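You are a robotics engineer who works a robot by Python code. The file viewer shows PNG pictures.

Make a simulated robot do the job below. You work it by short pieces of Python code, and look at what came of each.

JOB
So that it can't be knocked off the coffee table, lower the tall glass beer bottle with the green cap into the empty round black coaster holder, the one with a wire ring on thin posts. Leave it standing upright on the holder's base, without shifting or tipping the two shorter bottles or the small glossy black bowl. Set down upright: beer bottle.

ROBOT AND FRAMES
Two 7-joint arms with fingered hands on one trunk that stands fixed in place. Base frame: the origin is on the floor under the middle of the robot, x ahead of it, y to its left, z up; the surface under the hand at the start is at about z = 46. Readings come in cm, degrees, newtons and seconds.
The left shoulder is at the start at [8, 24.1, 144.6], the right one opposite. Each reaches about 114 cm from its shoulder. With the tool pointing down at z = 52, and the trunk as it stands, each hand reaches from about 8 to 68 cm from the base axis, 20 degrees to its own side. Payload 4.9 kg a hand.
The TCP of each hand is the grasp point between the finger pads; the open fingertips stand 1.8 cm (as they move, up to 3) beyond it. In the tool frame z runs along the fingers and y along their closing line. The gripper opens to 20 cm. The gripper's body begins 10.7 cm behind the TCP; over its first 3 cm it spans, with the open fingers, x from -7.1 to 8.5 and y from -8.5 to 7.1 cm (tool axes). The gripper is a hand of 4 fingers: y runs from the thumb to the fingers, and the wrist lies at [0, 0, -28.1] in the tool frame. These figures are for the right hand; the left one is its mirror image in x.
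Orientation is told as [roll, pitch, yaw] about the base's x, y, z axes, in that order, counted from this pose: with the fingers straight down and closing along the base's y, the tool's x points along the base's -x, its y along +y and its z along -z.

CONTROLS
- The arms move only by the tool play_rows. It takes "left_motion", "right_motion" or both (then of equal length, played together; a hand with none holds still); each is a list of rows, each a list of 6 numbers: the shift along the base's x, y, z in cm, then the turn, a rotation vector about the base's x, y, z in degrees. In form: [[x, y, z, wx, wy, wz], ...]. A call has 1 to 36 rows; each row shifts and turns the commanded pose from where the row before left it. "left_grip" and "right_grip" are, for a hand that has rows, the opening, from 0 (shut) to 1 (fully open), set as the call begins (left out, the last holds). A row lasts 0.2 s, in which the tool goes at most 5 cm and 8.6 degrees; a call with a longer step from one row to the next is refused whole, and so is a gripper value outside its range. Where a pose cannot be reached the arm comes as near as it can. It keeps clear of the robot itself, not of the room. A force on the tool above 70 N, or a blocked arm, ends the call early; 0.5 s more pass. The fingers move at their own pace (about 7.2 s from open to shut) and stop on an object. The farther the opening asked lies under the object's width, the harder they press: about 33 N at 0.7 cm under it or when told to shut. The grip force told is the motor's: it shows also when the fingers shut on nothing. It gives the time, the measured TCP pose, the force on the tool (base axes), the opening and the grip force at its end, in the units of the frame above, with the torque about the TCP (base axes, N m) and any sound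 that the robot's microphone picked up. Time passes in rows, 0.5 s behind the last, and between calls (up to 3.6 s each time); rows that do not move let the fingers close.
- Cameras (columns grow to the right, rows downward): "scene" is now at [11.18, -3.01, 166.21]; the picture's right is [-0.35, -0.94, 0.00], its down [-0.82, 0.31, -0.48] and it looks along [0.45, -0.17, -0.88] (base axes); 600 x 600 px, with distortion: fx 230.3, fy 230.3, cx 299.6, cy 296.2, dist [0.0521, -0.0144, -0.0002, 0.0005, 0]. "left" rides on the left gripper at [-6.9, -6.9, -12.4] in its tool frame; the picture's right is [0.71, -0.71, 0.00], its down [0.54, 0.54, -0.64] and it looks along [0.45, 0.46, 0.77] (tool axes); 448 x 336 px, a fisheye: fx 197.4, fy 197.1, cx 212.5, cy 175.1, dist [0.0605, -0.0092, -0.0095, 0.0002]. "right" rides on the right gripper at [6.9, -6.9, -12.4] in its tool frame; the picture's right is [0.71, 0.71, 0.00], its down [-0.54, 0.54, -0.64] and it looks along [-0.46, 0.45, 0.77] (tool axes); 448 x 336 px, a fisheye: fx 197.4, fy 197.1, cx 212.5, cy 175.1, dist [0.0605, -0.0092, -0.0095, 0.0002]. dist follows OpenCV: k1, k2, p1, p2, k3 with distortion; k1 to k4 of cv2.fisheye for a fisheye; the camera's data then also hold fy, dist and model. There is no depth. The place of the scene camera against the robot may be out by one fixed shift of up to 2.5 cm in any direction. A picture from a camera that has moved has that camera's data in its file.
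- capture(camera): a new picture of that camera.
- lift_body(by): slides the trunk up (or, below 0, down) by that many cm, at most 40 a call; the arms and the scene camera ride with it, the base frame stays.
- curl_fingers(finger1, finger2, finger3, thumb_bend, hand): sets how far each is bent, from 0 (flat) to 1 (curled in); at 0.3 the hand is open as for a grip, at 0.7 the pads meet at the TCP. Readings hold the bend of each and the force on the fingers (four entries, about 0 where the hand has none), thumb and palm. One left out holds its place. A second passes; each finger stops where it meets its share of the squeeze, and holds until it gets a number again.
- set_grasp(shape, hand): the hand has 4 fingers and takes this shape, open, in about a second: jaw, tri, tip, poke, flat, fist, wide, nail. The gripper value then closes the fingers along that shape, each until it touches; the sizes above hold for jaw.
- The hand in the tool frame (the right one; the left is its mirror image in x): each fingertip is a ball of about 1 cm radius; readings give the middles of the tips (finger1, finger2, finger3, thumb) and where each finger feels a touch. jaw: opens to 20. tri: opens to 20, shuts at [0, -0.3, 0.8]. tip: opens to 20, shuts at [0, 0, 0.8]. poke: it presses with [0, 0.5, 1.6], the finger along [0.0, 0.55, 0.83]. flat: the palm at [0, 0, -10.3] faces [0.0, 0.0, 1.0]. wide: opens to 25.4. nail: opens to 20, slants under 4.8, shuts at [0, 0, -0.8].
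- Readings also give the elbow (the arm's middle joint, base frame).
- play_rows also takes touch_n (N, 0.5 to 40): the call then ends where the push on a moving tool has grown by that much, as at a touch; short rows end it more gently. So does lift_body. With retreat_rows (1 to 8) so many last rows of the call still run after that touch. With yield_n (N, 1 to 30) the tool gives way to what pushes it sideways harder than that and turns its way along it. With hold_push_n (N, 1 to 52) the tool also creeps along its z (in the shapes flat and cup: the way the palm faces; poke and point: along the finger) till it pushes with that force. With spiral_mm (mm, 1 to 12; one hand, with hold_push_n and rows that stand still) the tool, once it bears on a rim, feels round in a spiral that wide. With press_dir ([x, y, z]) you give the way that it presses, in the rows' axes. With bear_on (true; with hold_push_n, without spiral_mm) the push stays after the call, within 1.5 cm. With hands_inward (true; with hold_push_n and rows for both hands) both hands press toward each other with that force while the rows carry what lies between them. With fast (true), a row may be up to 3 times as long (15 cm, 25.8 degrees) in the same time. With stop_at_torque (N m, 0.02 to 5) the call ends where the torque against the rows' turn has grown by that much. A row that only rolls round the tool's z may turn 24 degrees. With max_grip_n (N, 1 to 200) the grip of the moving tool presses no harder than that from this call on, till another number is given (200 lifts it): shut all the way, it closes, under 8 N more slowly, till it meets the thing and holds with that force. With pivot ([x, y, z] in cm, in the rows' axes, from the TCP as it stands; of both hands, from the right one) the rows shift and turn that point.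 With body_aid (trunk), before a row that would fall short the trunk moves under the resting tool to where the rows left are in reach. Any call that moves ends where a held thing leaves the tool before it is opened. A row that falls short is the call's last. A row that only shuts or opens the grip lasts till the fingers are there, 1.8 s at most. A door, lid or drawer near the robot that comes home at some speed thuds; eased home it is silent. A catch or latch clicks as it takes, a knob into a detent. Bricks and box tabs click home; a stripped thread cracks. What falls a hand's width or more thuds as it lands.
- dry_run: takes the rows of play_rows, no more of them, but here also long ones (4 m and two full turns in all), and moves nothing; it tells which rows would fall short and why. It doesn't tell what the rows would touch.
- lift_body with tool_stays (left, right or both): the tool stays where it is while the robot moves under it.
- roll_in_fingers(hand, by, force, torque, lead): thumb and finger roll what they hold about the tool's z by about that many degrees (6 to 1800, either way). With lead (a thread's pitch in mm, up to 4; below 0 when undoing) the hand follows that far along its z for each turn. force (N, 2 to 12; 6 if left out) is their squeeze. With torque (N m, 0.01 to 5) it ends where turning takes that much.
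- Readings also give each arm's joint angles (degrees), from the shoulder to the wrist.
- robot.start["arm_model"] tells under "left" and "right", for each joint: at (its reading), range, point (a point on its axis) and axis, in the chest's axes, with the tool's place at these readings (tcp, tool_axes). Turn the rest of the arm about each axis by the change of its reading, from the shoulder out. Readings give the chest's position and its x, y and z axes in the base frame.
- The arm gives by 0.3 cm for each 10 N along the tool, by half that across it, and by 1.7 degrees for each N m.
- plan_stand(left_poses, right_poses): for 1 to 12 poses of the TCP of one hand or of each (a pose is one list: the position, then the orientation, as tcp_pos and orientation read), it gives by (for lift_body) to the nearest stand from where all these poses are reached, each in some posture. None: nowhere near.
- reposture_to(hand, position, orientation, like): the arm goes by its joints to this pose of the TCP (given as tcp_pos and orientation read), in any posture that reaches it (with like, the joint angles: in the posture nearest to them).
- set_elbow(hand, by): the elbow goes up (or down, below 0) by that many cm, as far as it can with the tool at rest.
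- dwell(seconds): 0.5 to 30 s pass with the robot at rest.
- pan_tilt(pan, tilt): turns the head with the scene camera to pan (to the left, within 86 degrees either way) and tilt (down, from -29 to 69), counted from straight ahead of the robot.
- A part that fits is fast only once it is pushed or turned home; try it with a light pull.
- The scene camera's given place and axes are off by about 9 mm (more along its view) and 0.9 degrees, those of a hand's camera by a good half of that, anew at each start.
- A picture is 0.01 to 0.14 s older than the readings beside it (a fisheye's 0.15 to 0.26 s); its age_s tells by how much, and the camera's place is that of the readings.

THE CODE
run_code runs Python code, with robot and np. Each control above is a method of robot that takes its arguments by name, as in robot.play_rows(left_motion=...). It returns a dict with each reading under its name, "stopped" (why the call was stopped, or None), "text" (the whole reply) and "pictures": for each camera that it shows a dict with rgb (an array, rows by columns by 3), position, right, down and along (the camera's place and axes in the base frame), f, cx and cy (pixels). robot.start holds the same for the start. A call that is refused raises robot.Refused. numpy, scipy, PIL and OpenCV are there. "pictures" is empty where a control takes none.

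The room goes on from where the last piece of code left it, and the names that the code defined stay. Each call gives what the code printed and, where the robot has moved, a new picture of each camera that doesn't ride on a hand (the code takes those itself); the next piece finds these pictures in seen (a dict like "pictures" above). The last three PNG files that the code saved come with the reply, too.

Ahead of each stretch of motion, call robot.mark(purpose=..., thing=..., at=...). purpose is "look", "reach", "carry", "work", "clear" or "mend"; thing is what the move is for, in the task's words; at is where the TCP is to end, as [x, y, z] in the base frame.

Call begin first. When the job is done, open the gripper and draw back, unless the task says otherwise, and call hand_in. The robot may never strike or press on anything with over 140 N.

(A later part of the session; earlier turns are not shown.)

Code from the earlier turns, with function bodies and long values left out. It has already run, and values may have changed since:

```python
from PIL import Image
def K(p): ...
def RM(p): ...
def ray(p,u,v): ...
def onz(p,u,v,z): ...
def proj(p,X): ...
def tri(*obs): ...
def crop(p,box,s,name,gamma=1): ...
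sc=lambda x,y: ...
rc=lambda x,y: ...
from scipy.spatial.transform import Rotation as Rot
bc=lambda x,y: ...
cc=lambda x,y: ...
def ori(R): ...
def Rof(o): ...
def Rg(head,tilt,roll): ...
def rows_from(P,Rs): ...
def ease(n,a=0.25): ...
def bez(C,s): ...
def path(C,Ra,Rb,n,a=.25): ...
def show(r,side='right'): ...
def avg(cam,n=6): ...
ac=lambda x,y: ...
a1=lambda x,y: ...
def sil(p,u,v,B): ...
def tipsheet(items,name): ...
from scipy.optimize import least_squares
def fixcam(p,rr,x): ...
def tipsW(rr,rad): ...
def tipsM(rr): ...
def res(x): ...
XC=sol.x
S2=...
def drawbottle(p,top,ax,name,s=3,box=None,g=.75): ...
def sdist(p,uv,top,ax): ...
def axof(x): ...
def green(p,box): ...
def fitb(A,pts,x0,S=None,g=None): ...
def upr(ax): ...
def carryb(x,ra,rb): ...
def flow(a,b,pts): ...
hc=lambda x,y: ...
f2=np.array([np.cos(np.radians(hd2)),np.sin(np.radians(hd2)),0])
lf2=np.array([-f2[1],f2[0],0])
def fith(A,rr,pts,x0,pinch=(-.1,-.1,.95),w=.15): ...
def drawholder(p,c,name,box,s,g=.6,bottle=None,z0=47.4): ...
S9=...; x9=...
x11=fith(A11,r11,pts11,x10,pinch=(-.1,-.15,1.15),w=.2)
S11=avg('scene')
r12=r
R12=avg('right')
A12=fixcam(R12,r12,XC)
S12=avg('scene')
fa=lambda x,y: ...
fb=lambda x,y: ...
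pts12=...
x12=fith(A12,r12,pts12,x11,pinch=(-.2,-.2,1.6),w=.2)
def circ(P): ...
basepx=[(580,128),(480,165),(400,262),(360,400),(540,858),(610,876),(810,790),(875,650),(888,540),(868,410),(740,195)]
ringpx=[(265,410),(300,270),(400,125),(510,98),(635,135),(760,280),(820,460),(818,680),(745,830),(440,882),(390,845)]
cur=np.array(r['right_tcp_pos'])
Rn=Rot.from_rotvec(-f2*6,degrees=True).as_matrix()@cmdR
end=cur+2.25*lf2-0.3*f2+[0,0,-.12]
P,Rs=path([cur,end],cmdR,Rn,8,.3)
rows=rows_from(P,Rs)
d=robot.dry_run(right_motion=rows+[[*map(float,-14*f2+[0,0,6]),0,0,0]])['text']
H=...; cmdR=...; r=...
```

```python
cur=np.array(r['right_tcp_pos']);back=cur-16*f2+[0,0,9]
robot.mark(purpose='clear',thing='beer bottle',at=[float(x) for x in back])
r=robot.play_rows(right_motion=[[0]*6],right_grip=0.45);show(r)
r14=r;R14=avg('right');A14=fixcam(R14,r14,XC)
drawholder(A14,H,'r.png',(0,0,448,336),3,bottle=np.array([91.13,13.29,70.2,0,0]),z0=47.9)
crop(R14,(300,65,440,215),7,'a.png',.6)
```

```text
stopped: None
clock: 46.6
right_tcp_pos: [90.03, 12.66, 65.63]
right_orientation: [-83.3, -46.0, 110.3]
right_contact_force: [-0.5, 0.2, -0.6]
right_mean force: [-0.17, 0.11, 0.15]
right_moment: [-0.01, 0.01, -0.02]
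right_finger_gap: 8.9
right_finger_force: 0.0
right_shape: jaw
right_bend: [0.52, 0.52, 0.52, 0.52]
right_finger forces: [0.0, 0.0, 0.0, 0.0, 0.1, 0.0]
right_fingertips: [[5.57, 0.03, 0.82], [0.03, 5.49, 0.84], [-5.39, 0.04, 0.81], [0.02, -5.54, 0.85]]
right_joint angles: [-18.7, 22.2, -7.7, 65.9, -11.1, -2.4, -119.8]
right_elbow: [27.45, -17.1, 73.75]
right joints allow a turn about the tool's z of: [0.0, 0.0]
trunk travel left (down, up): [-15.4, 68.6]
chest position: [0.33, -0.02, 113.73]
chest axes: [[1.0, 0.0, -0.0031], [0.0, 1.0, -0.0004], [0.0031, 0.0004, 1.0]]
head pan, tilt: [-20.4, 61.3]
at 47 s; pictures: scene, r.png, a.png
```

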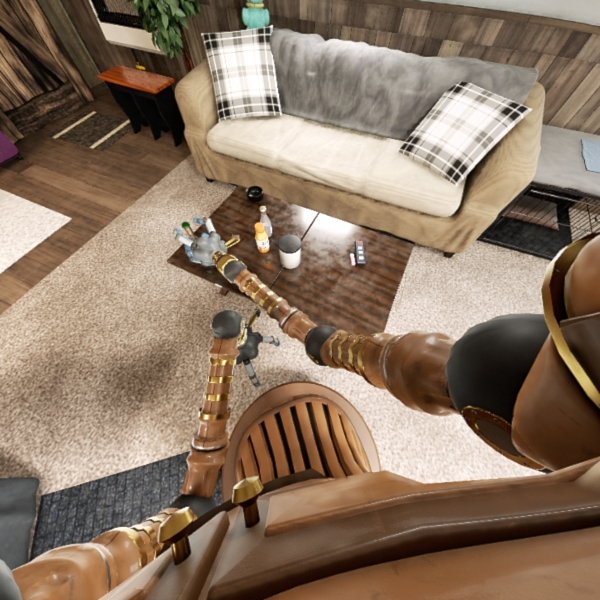

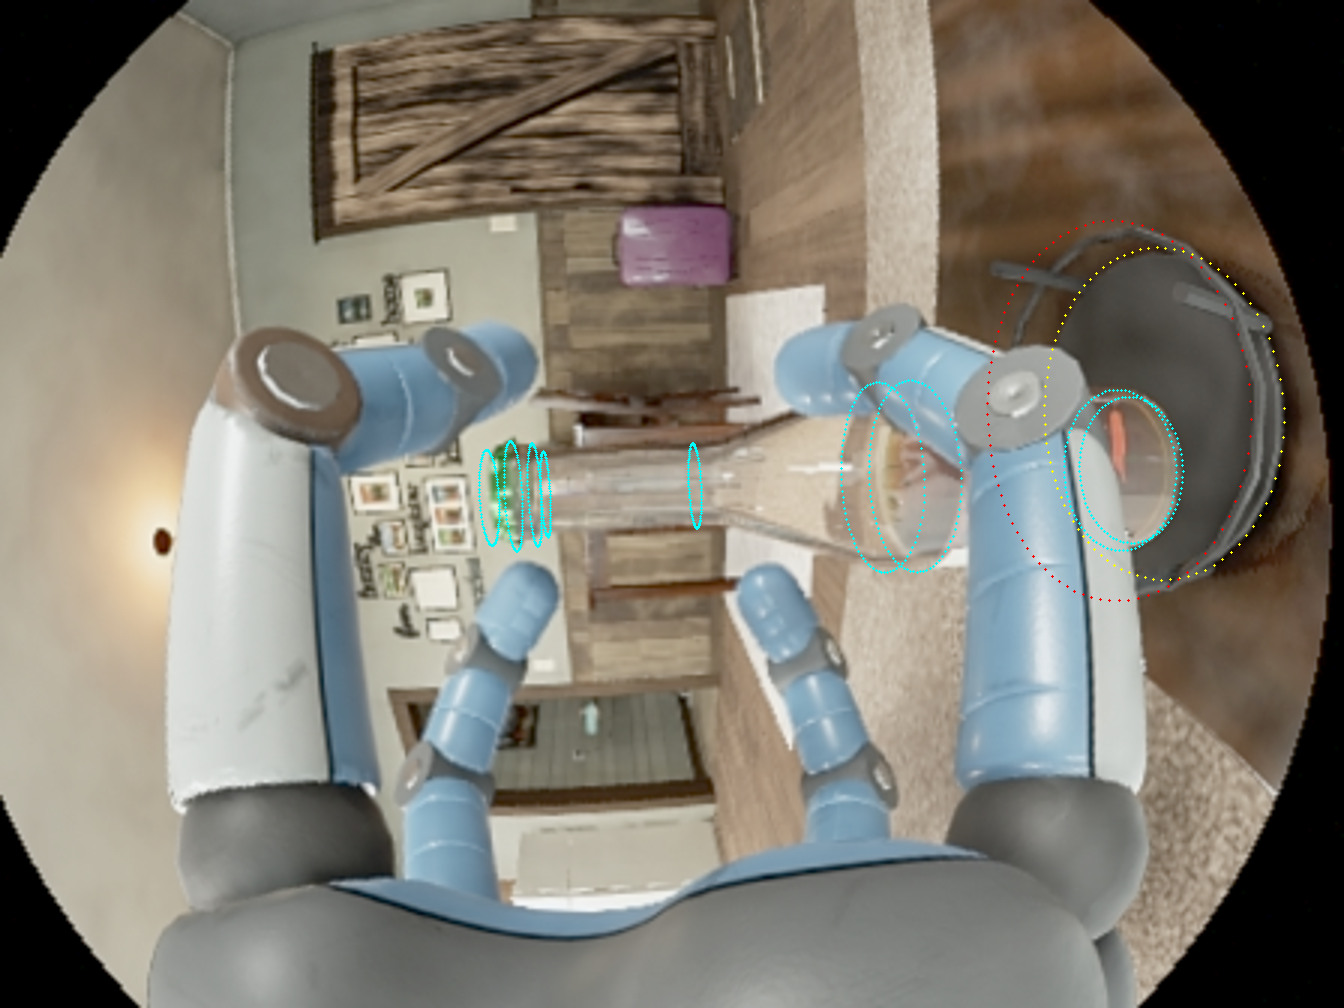

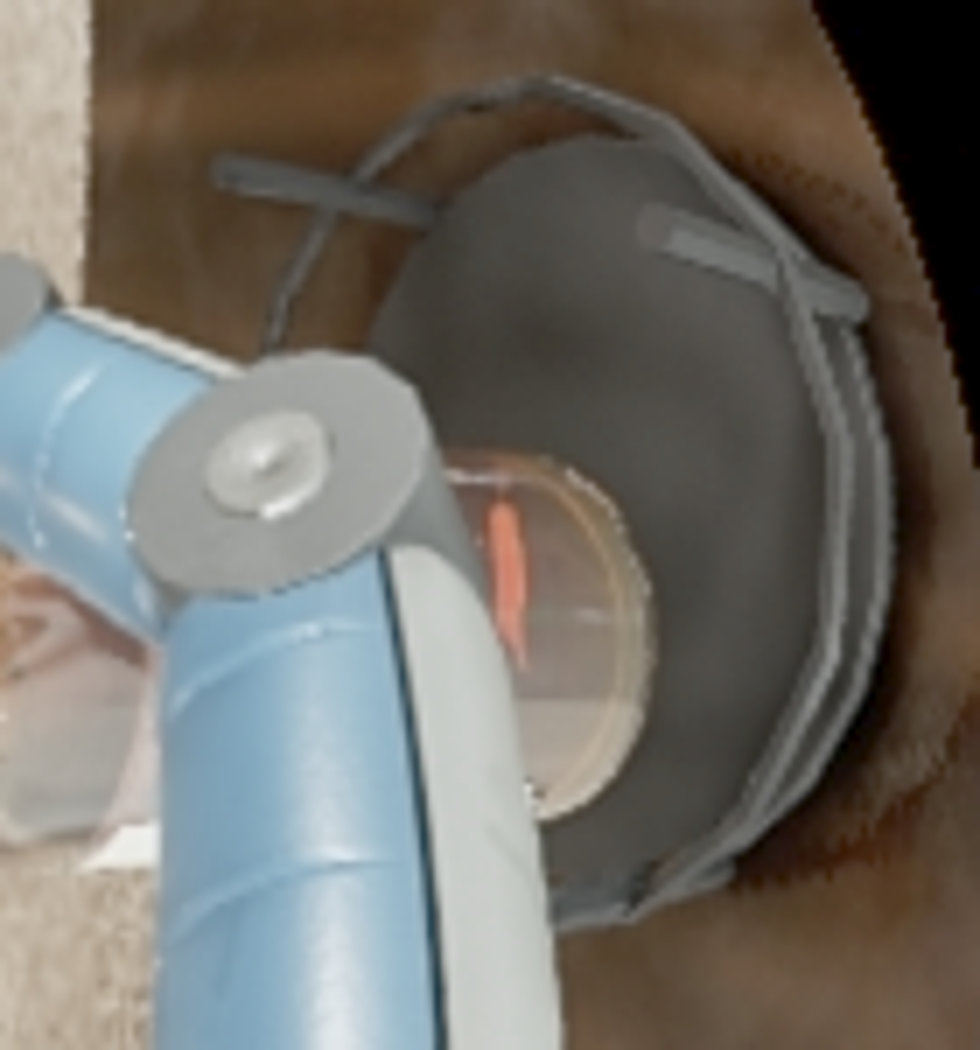

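```python
cur=np.array(r['right_tcp_pos']);back=np.array([75.,0.,73.])
P,Rs=path([cur,cur-10*f2+[0,0,4],back],cmdR,cmdR,14,.35);rows=rows_from(P,Rs)
d=robot.dry_run(right_motion=rows)['text'];print(d)
if d.startswith('every row'):
    robot.mark(purpose='clear',thing='beer bottle',at=[float(x) for x in back])
    r=robot.play_rows(right_motion=rows,right_grip=0.8);show(r)
    r15=r;R15=avg('right');A15=fixcam(R15,r15,XC);S15=avg('scene')
    drawholder(A15,H,'r.png',(140,70,360,230),6,g=.75,bottle=np.array([91.13,13.29,70.2,0,0]),z0=47.9)
    box=(160,175,310,295)
    Image.fromarray(np.hstack([np.array(Image.fromarray(s['rgb']).crop(box).resize((750,600),Image.BICUBIC)) for s in (S2,S15)])).save('s.png')
    crop(R15,(140,70,360,230),6,'a.png',.75)
```

```text
every row is in reach
right fingertips at the last pose, as now bent (base frame): [[77.2, -3.3, 68.9], [74.0, 3.7, 69.1], [74.6, 3.8, 76.7], [77.9, -3.1, 76.7]]
stopped: None
clock: 50.5
right_tcp_pos: [75.28, -0.05, 72.77]
right_orientation: [-83.3, -46.0, 110.3]
right_contact_force: [0.0, -0.4, 0.0]
right_moment: [-0.01, -0.02, -0.05]
right_finger_gap: 15.97
right_finger_force: 0.1
right_shape: jaw
right_bend: [0.38, 0.38, 0.38, 0.39]
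right_finger forces: [0.1, 0.1, 0.1, 0.0, 0.0, 0.0]
right_fingertips: [[9.04, -0.07, 0.86], [-0.05, 8.97, 0.84], [-8.99, 0.01, 0.87], [0.02, -8.91, 0.87]]
right_joint angles: [15.6, -2.4, -30.9, 106.7, 27.3, -21.6, -161.5]
right_elbow: [10.06, -22.44, 69.04]
right joints allow a turn about the tool's z of: [360.0, -10.0]
trunk travel left (down, up): [-15.4, 68.6]
chest position: [0.37, 0.05, 113.61]
chest axes: [[1.0, 0.0, -0.0023], [0.0, 1.0, 0.0001], [0.0023, -0.0001, 1.0]]
head pan, tilt: [-20.4, 61.3]
at 50 s; pictures: scene, r.png, s.png, a.png
```

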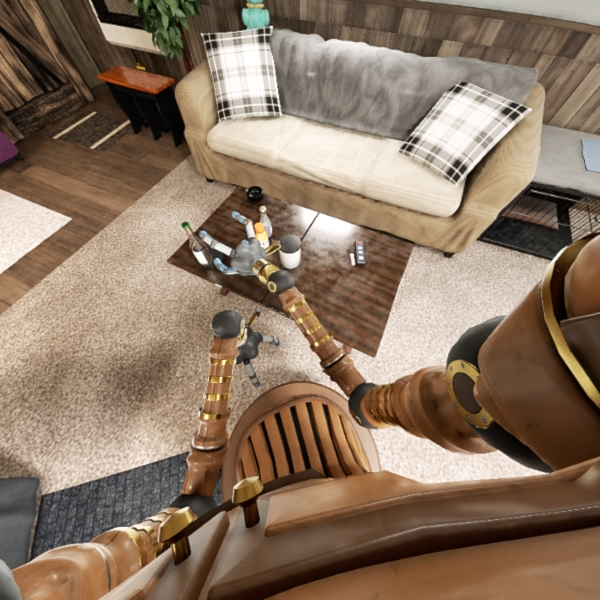

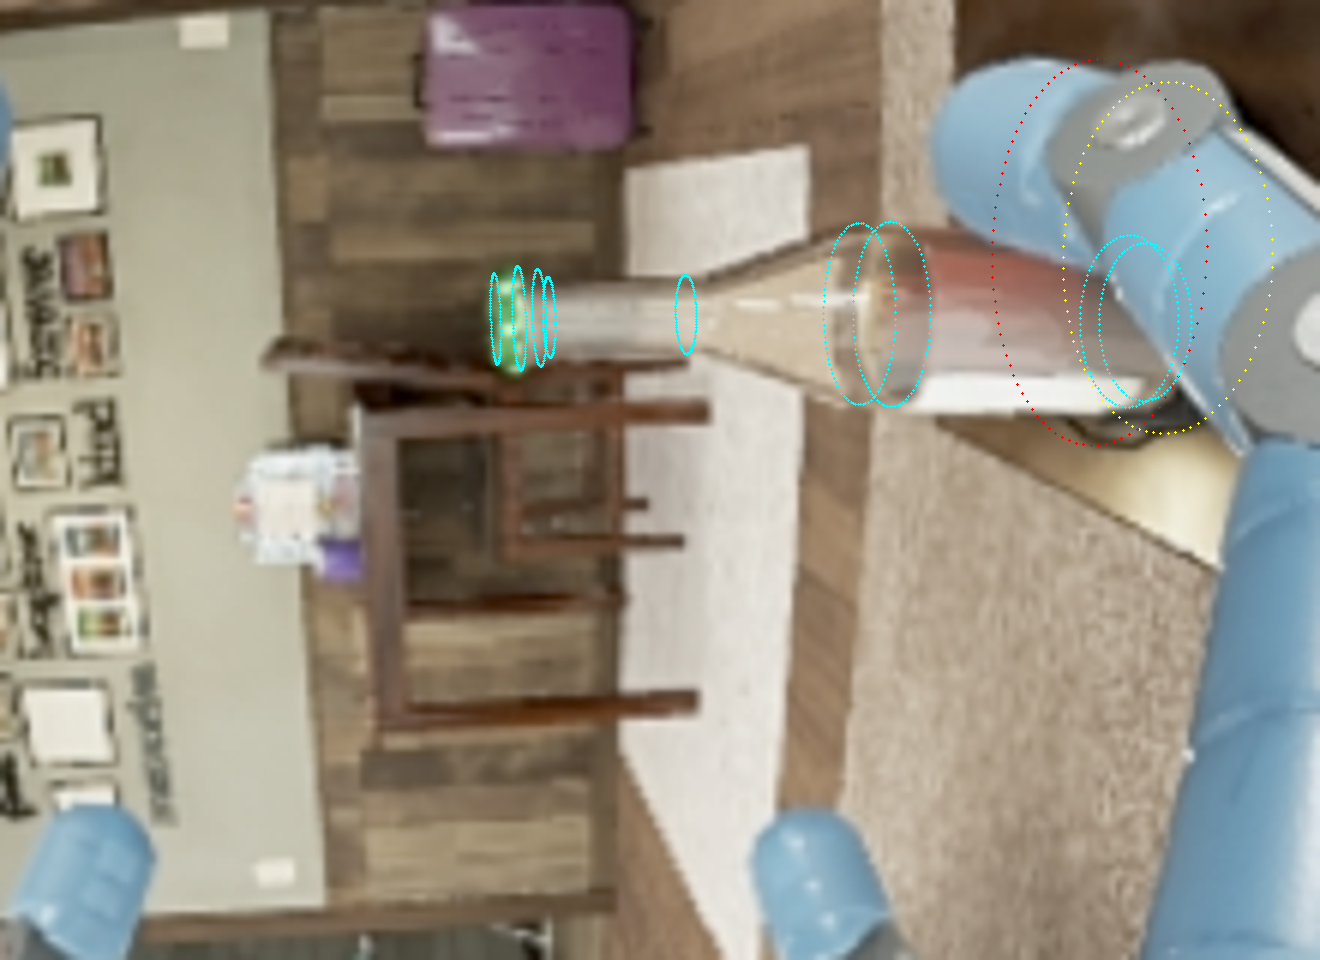

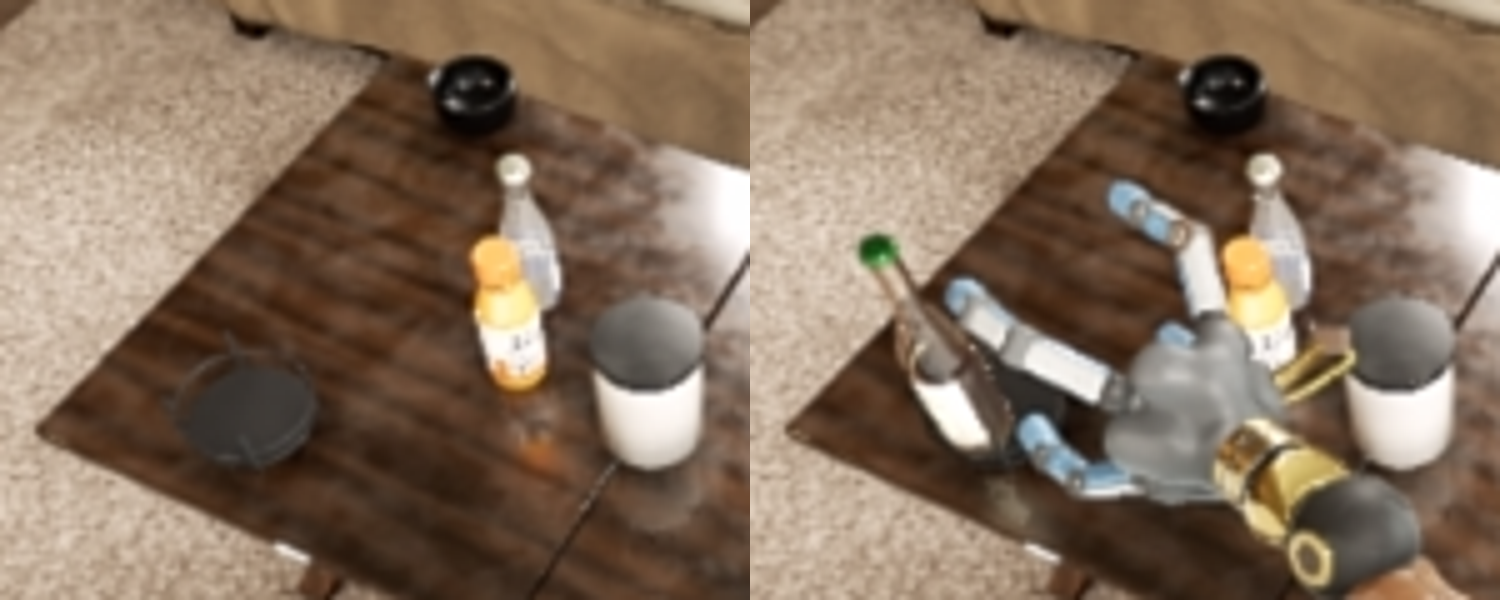

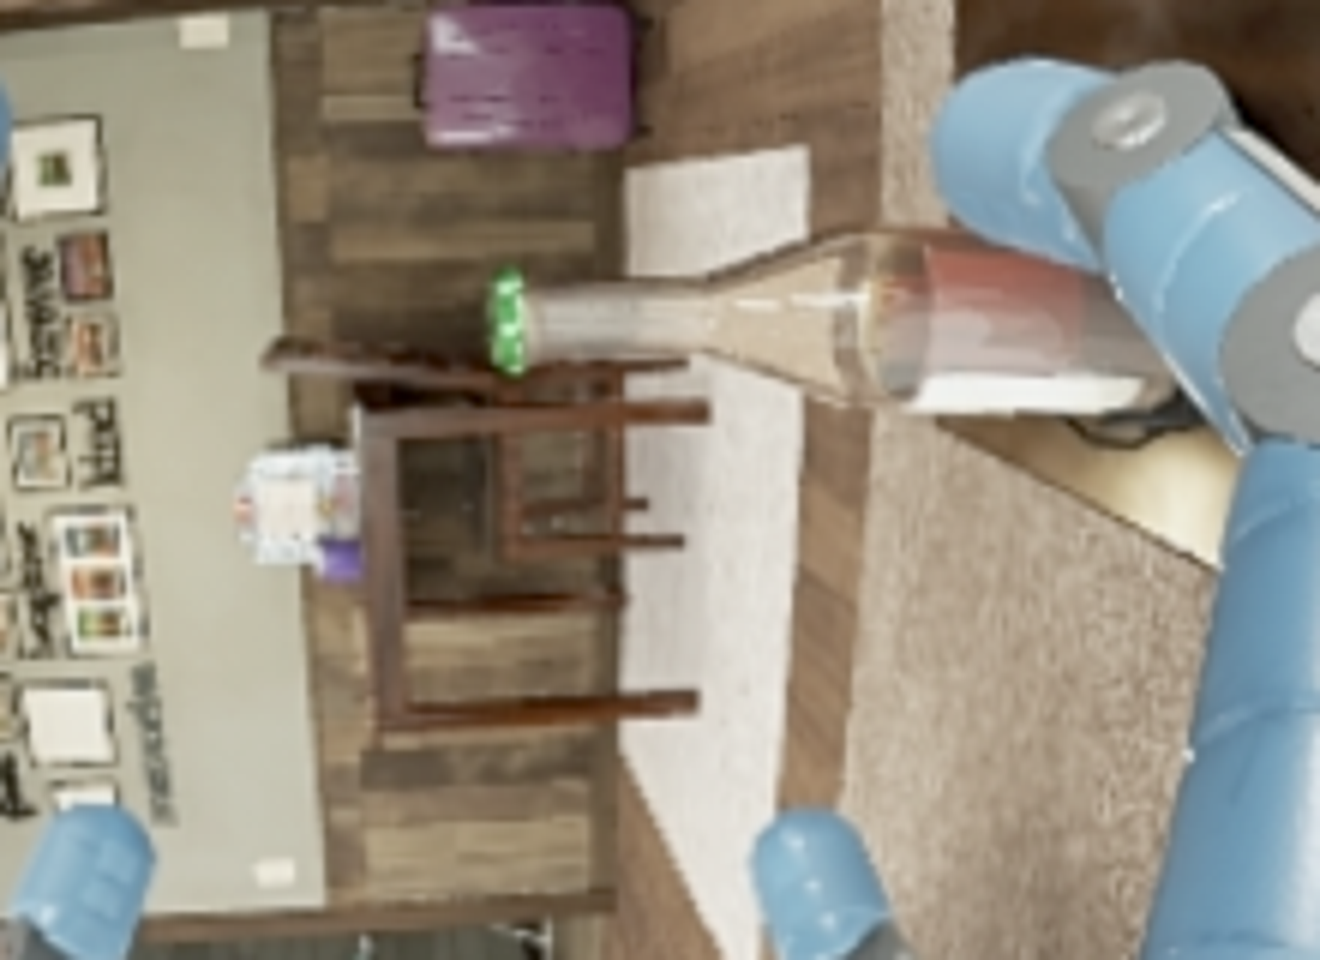

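Request:
hand_in()

```text
Handed in.
```

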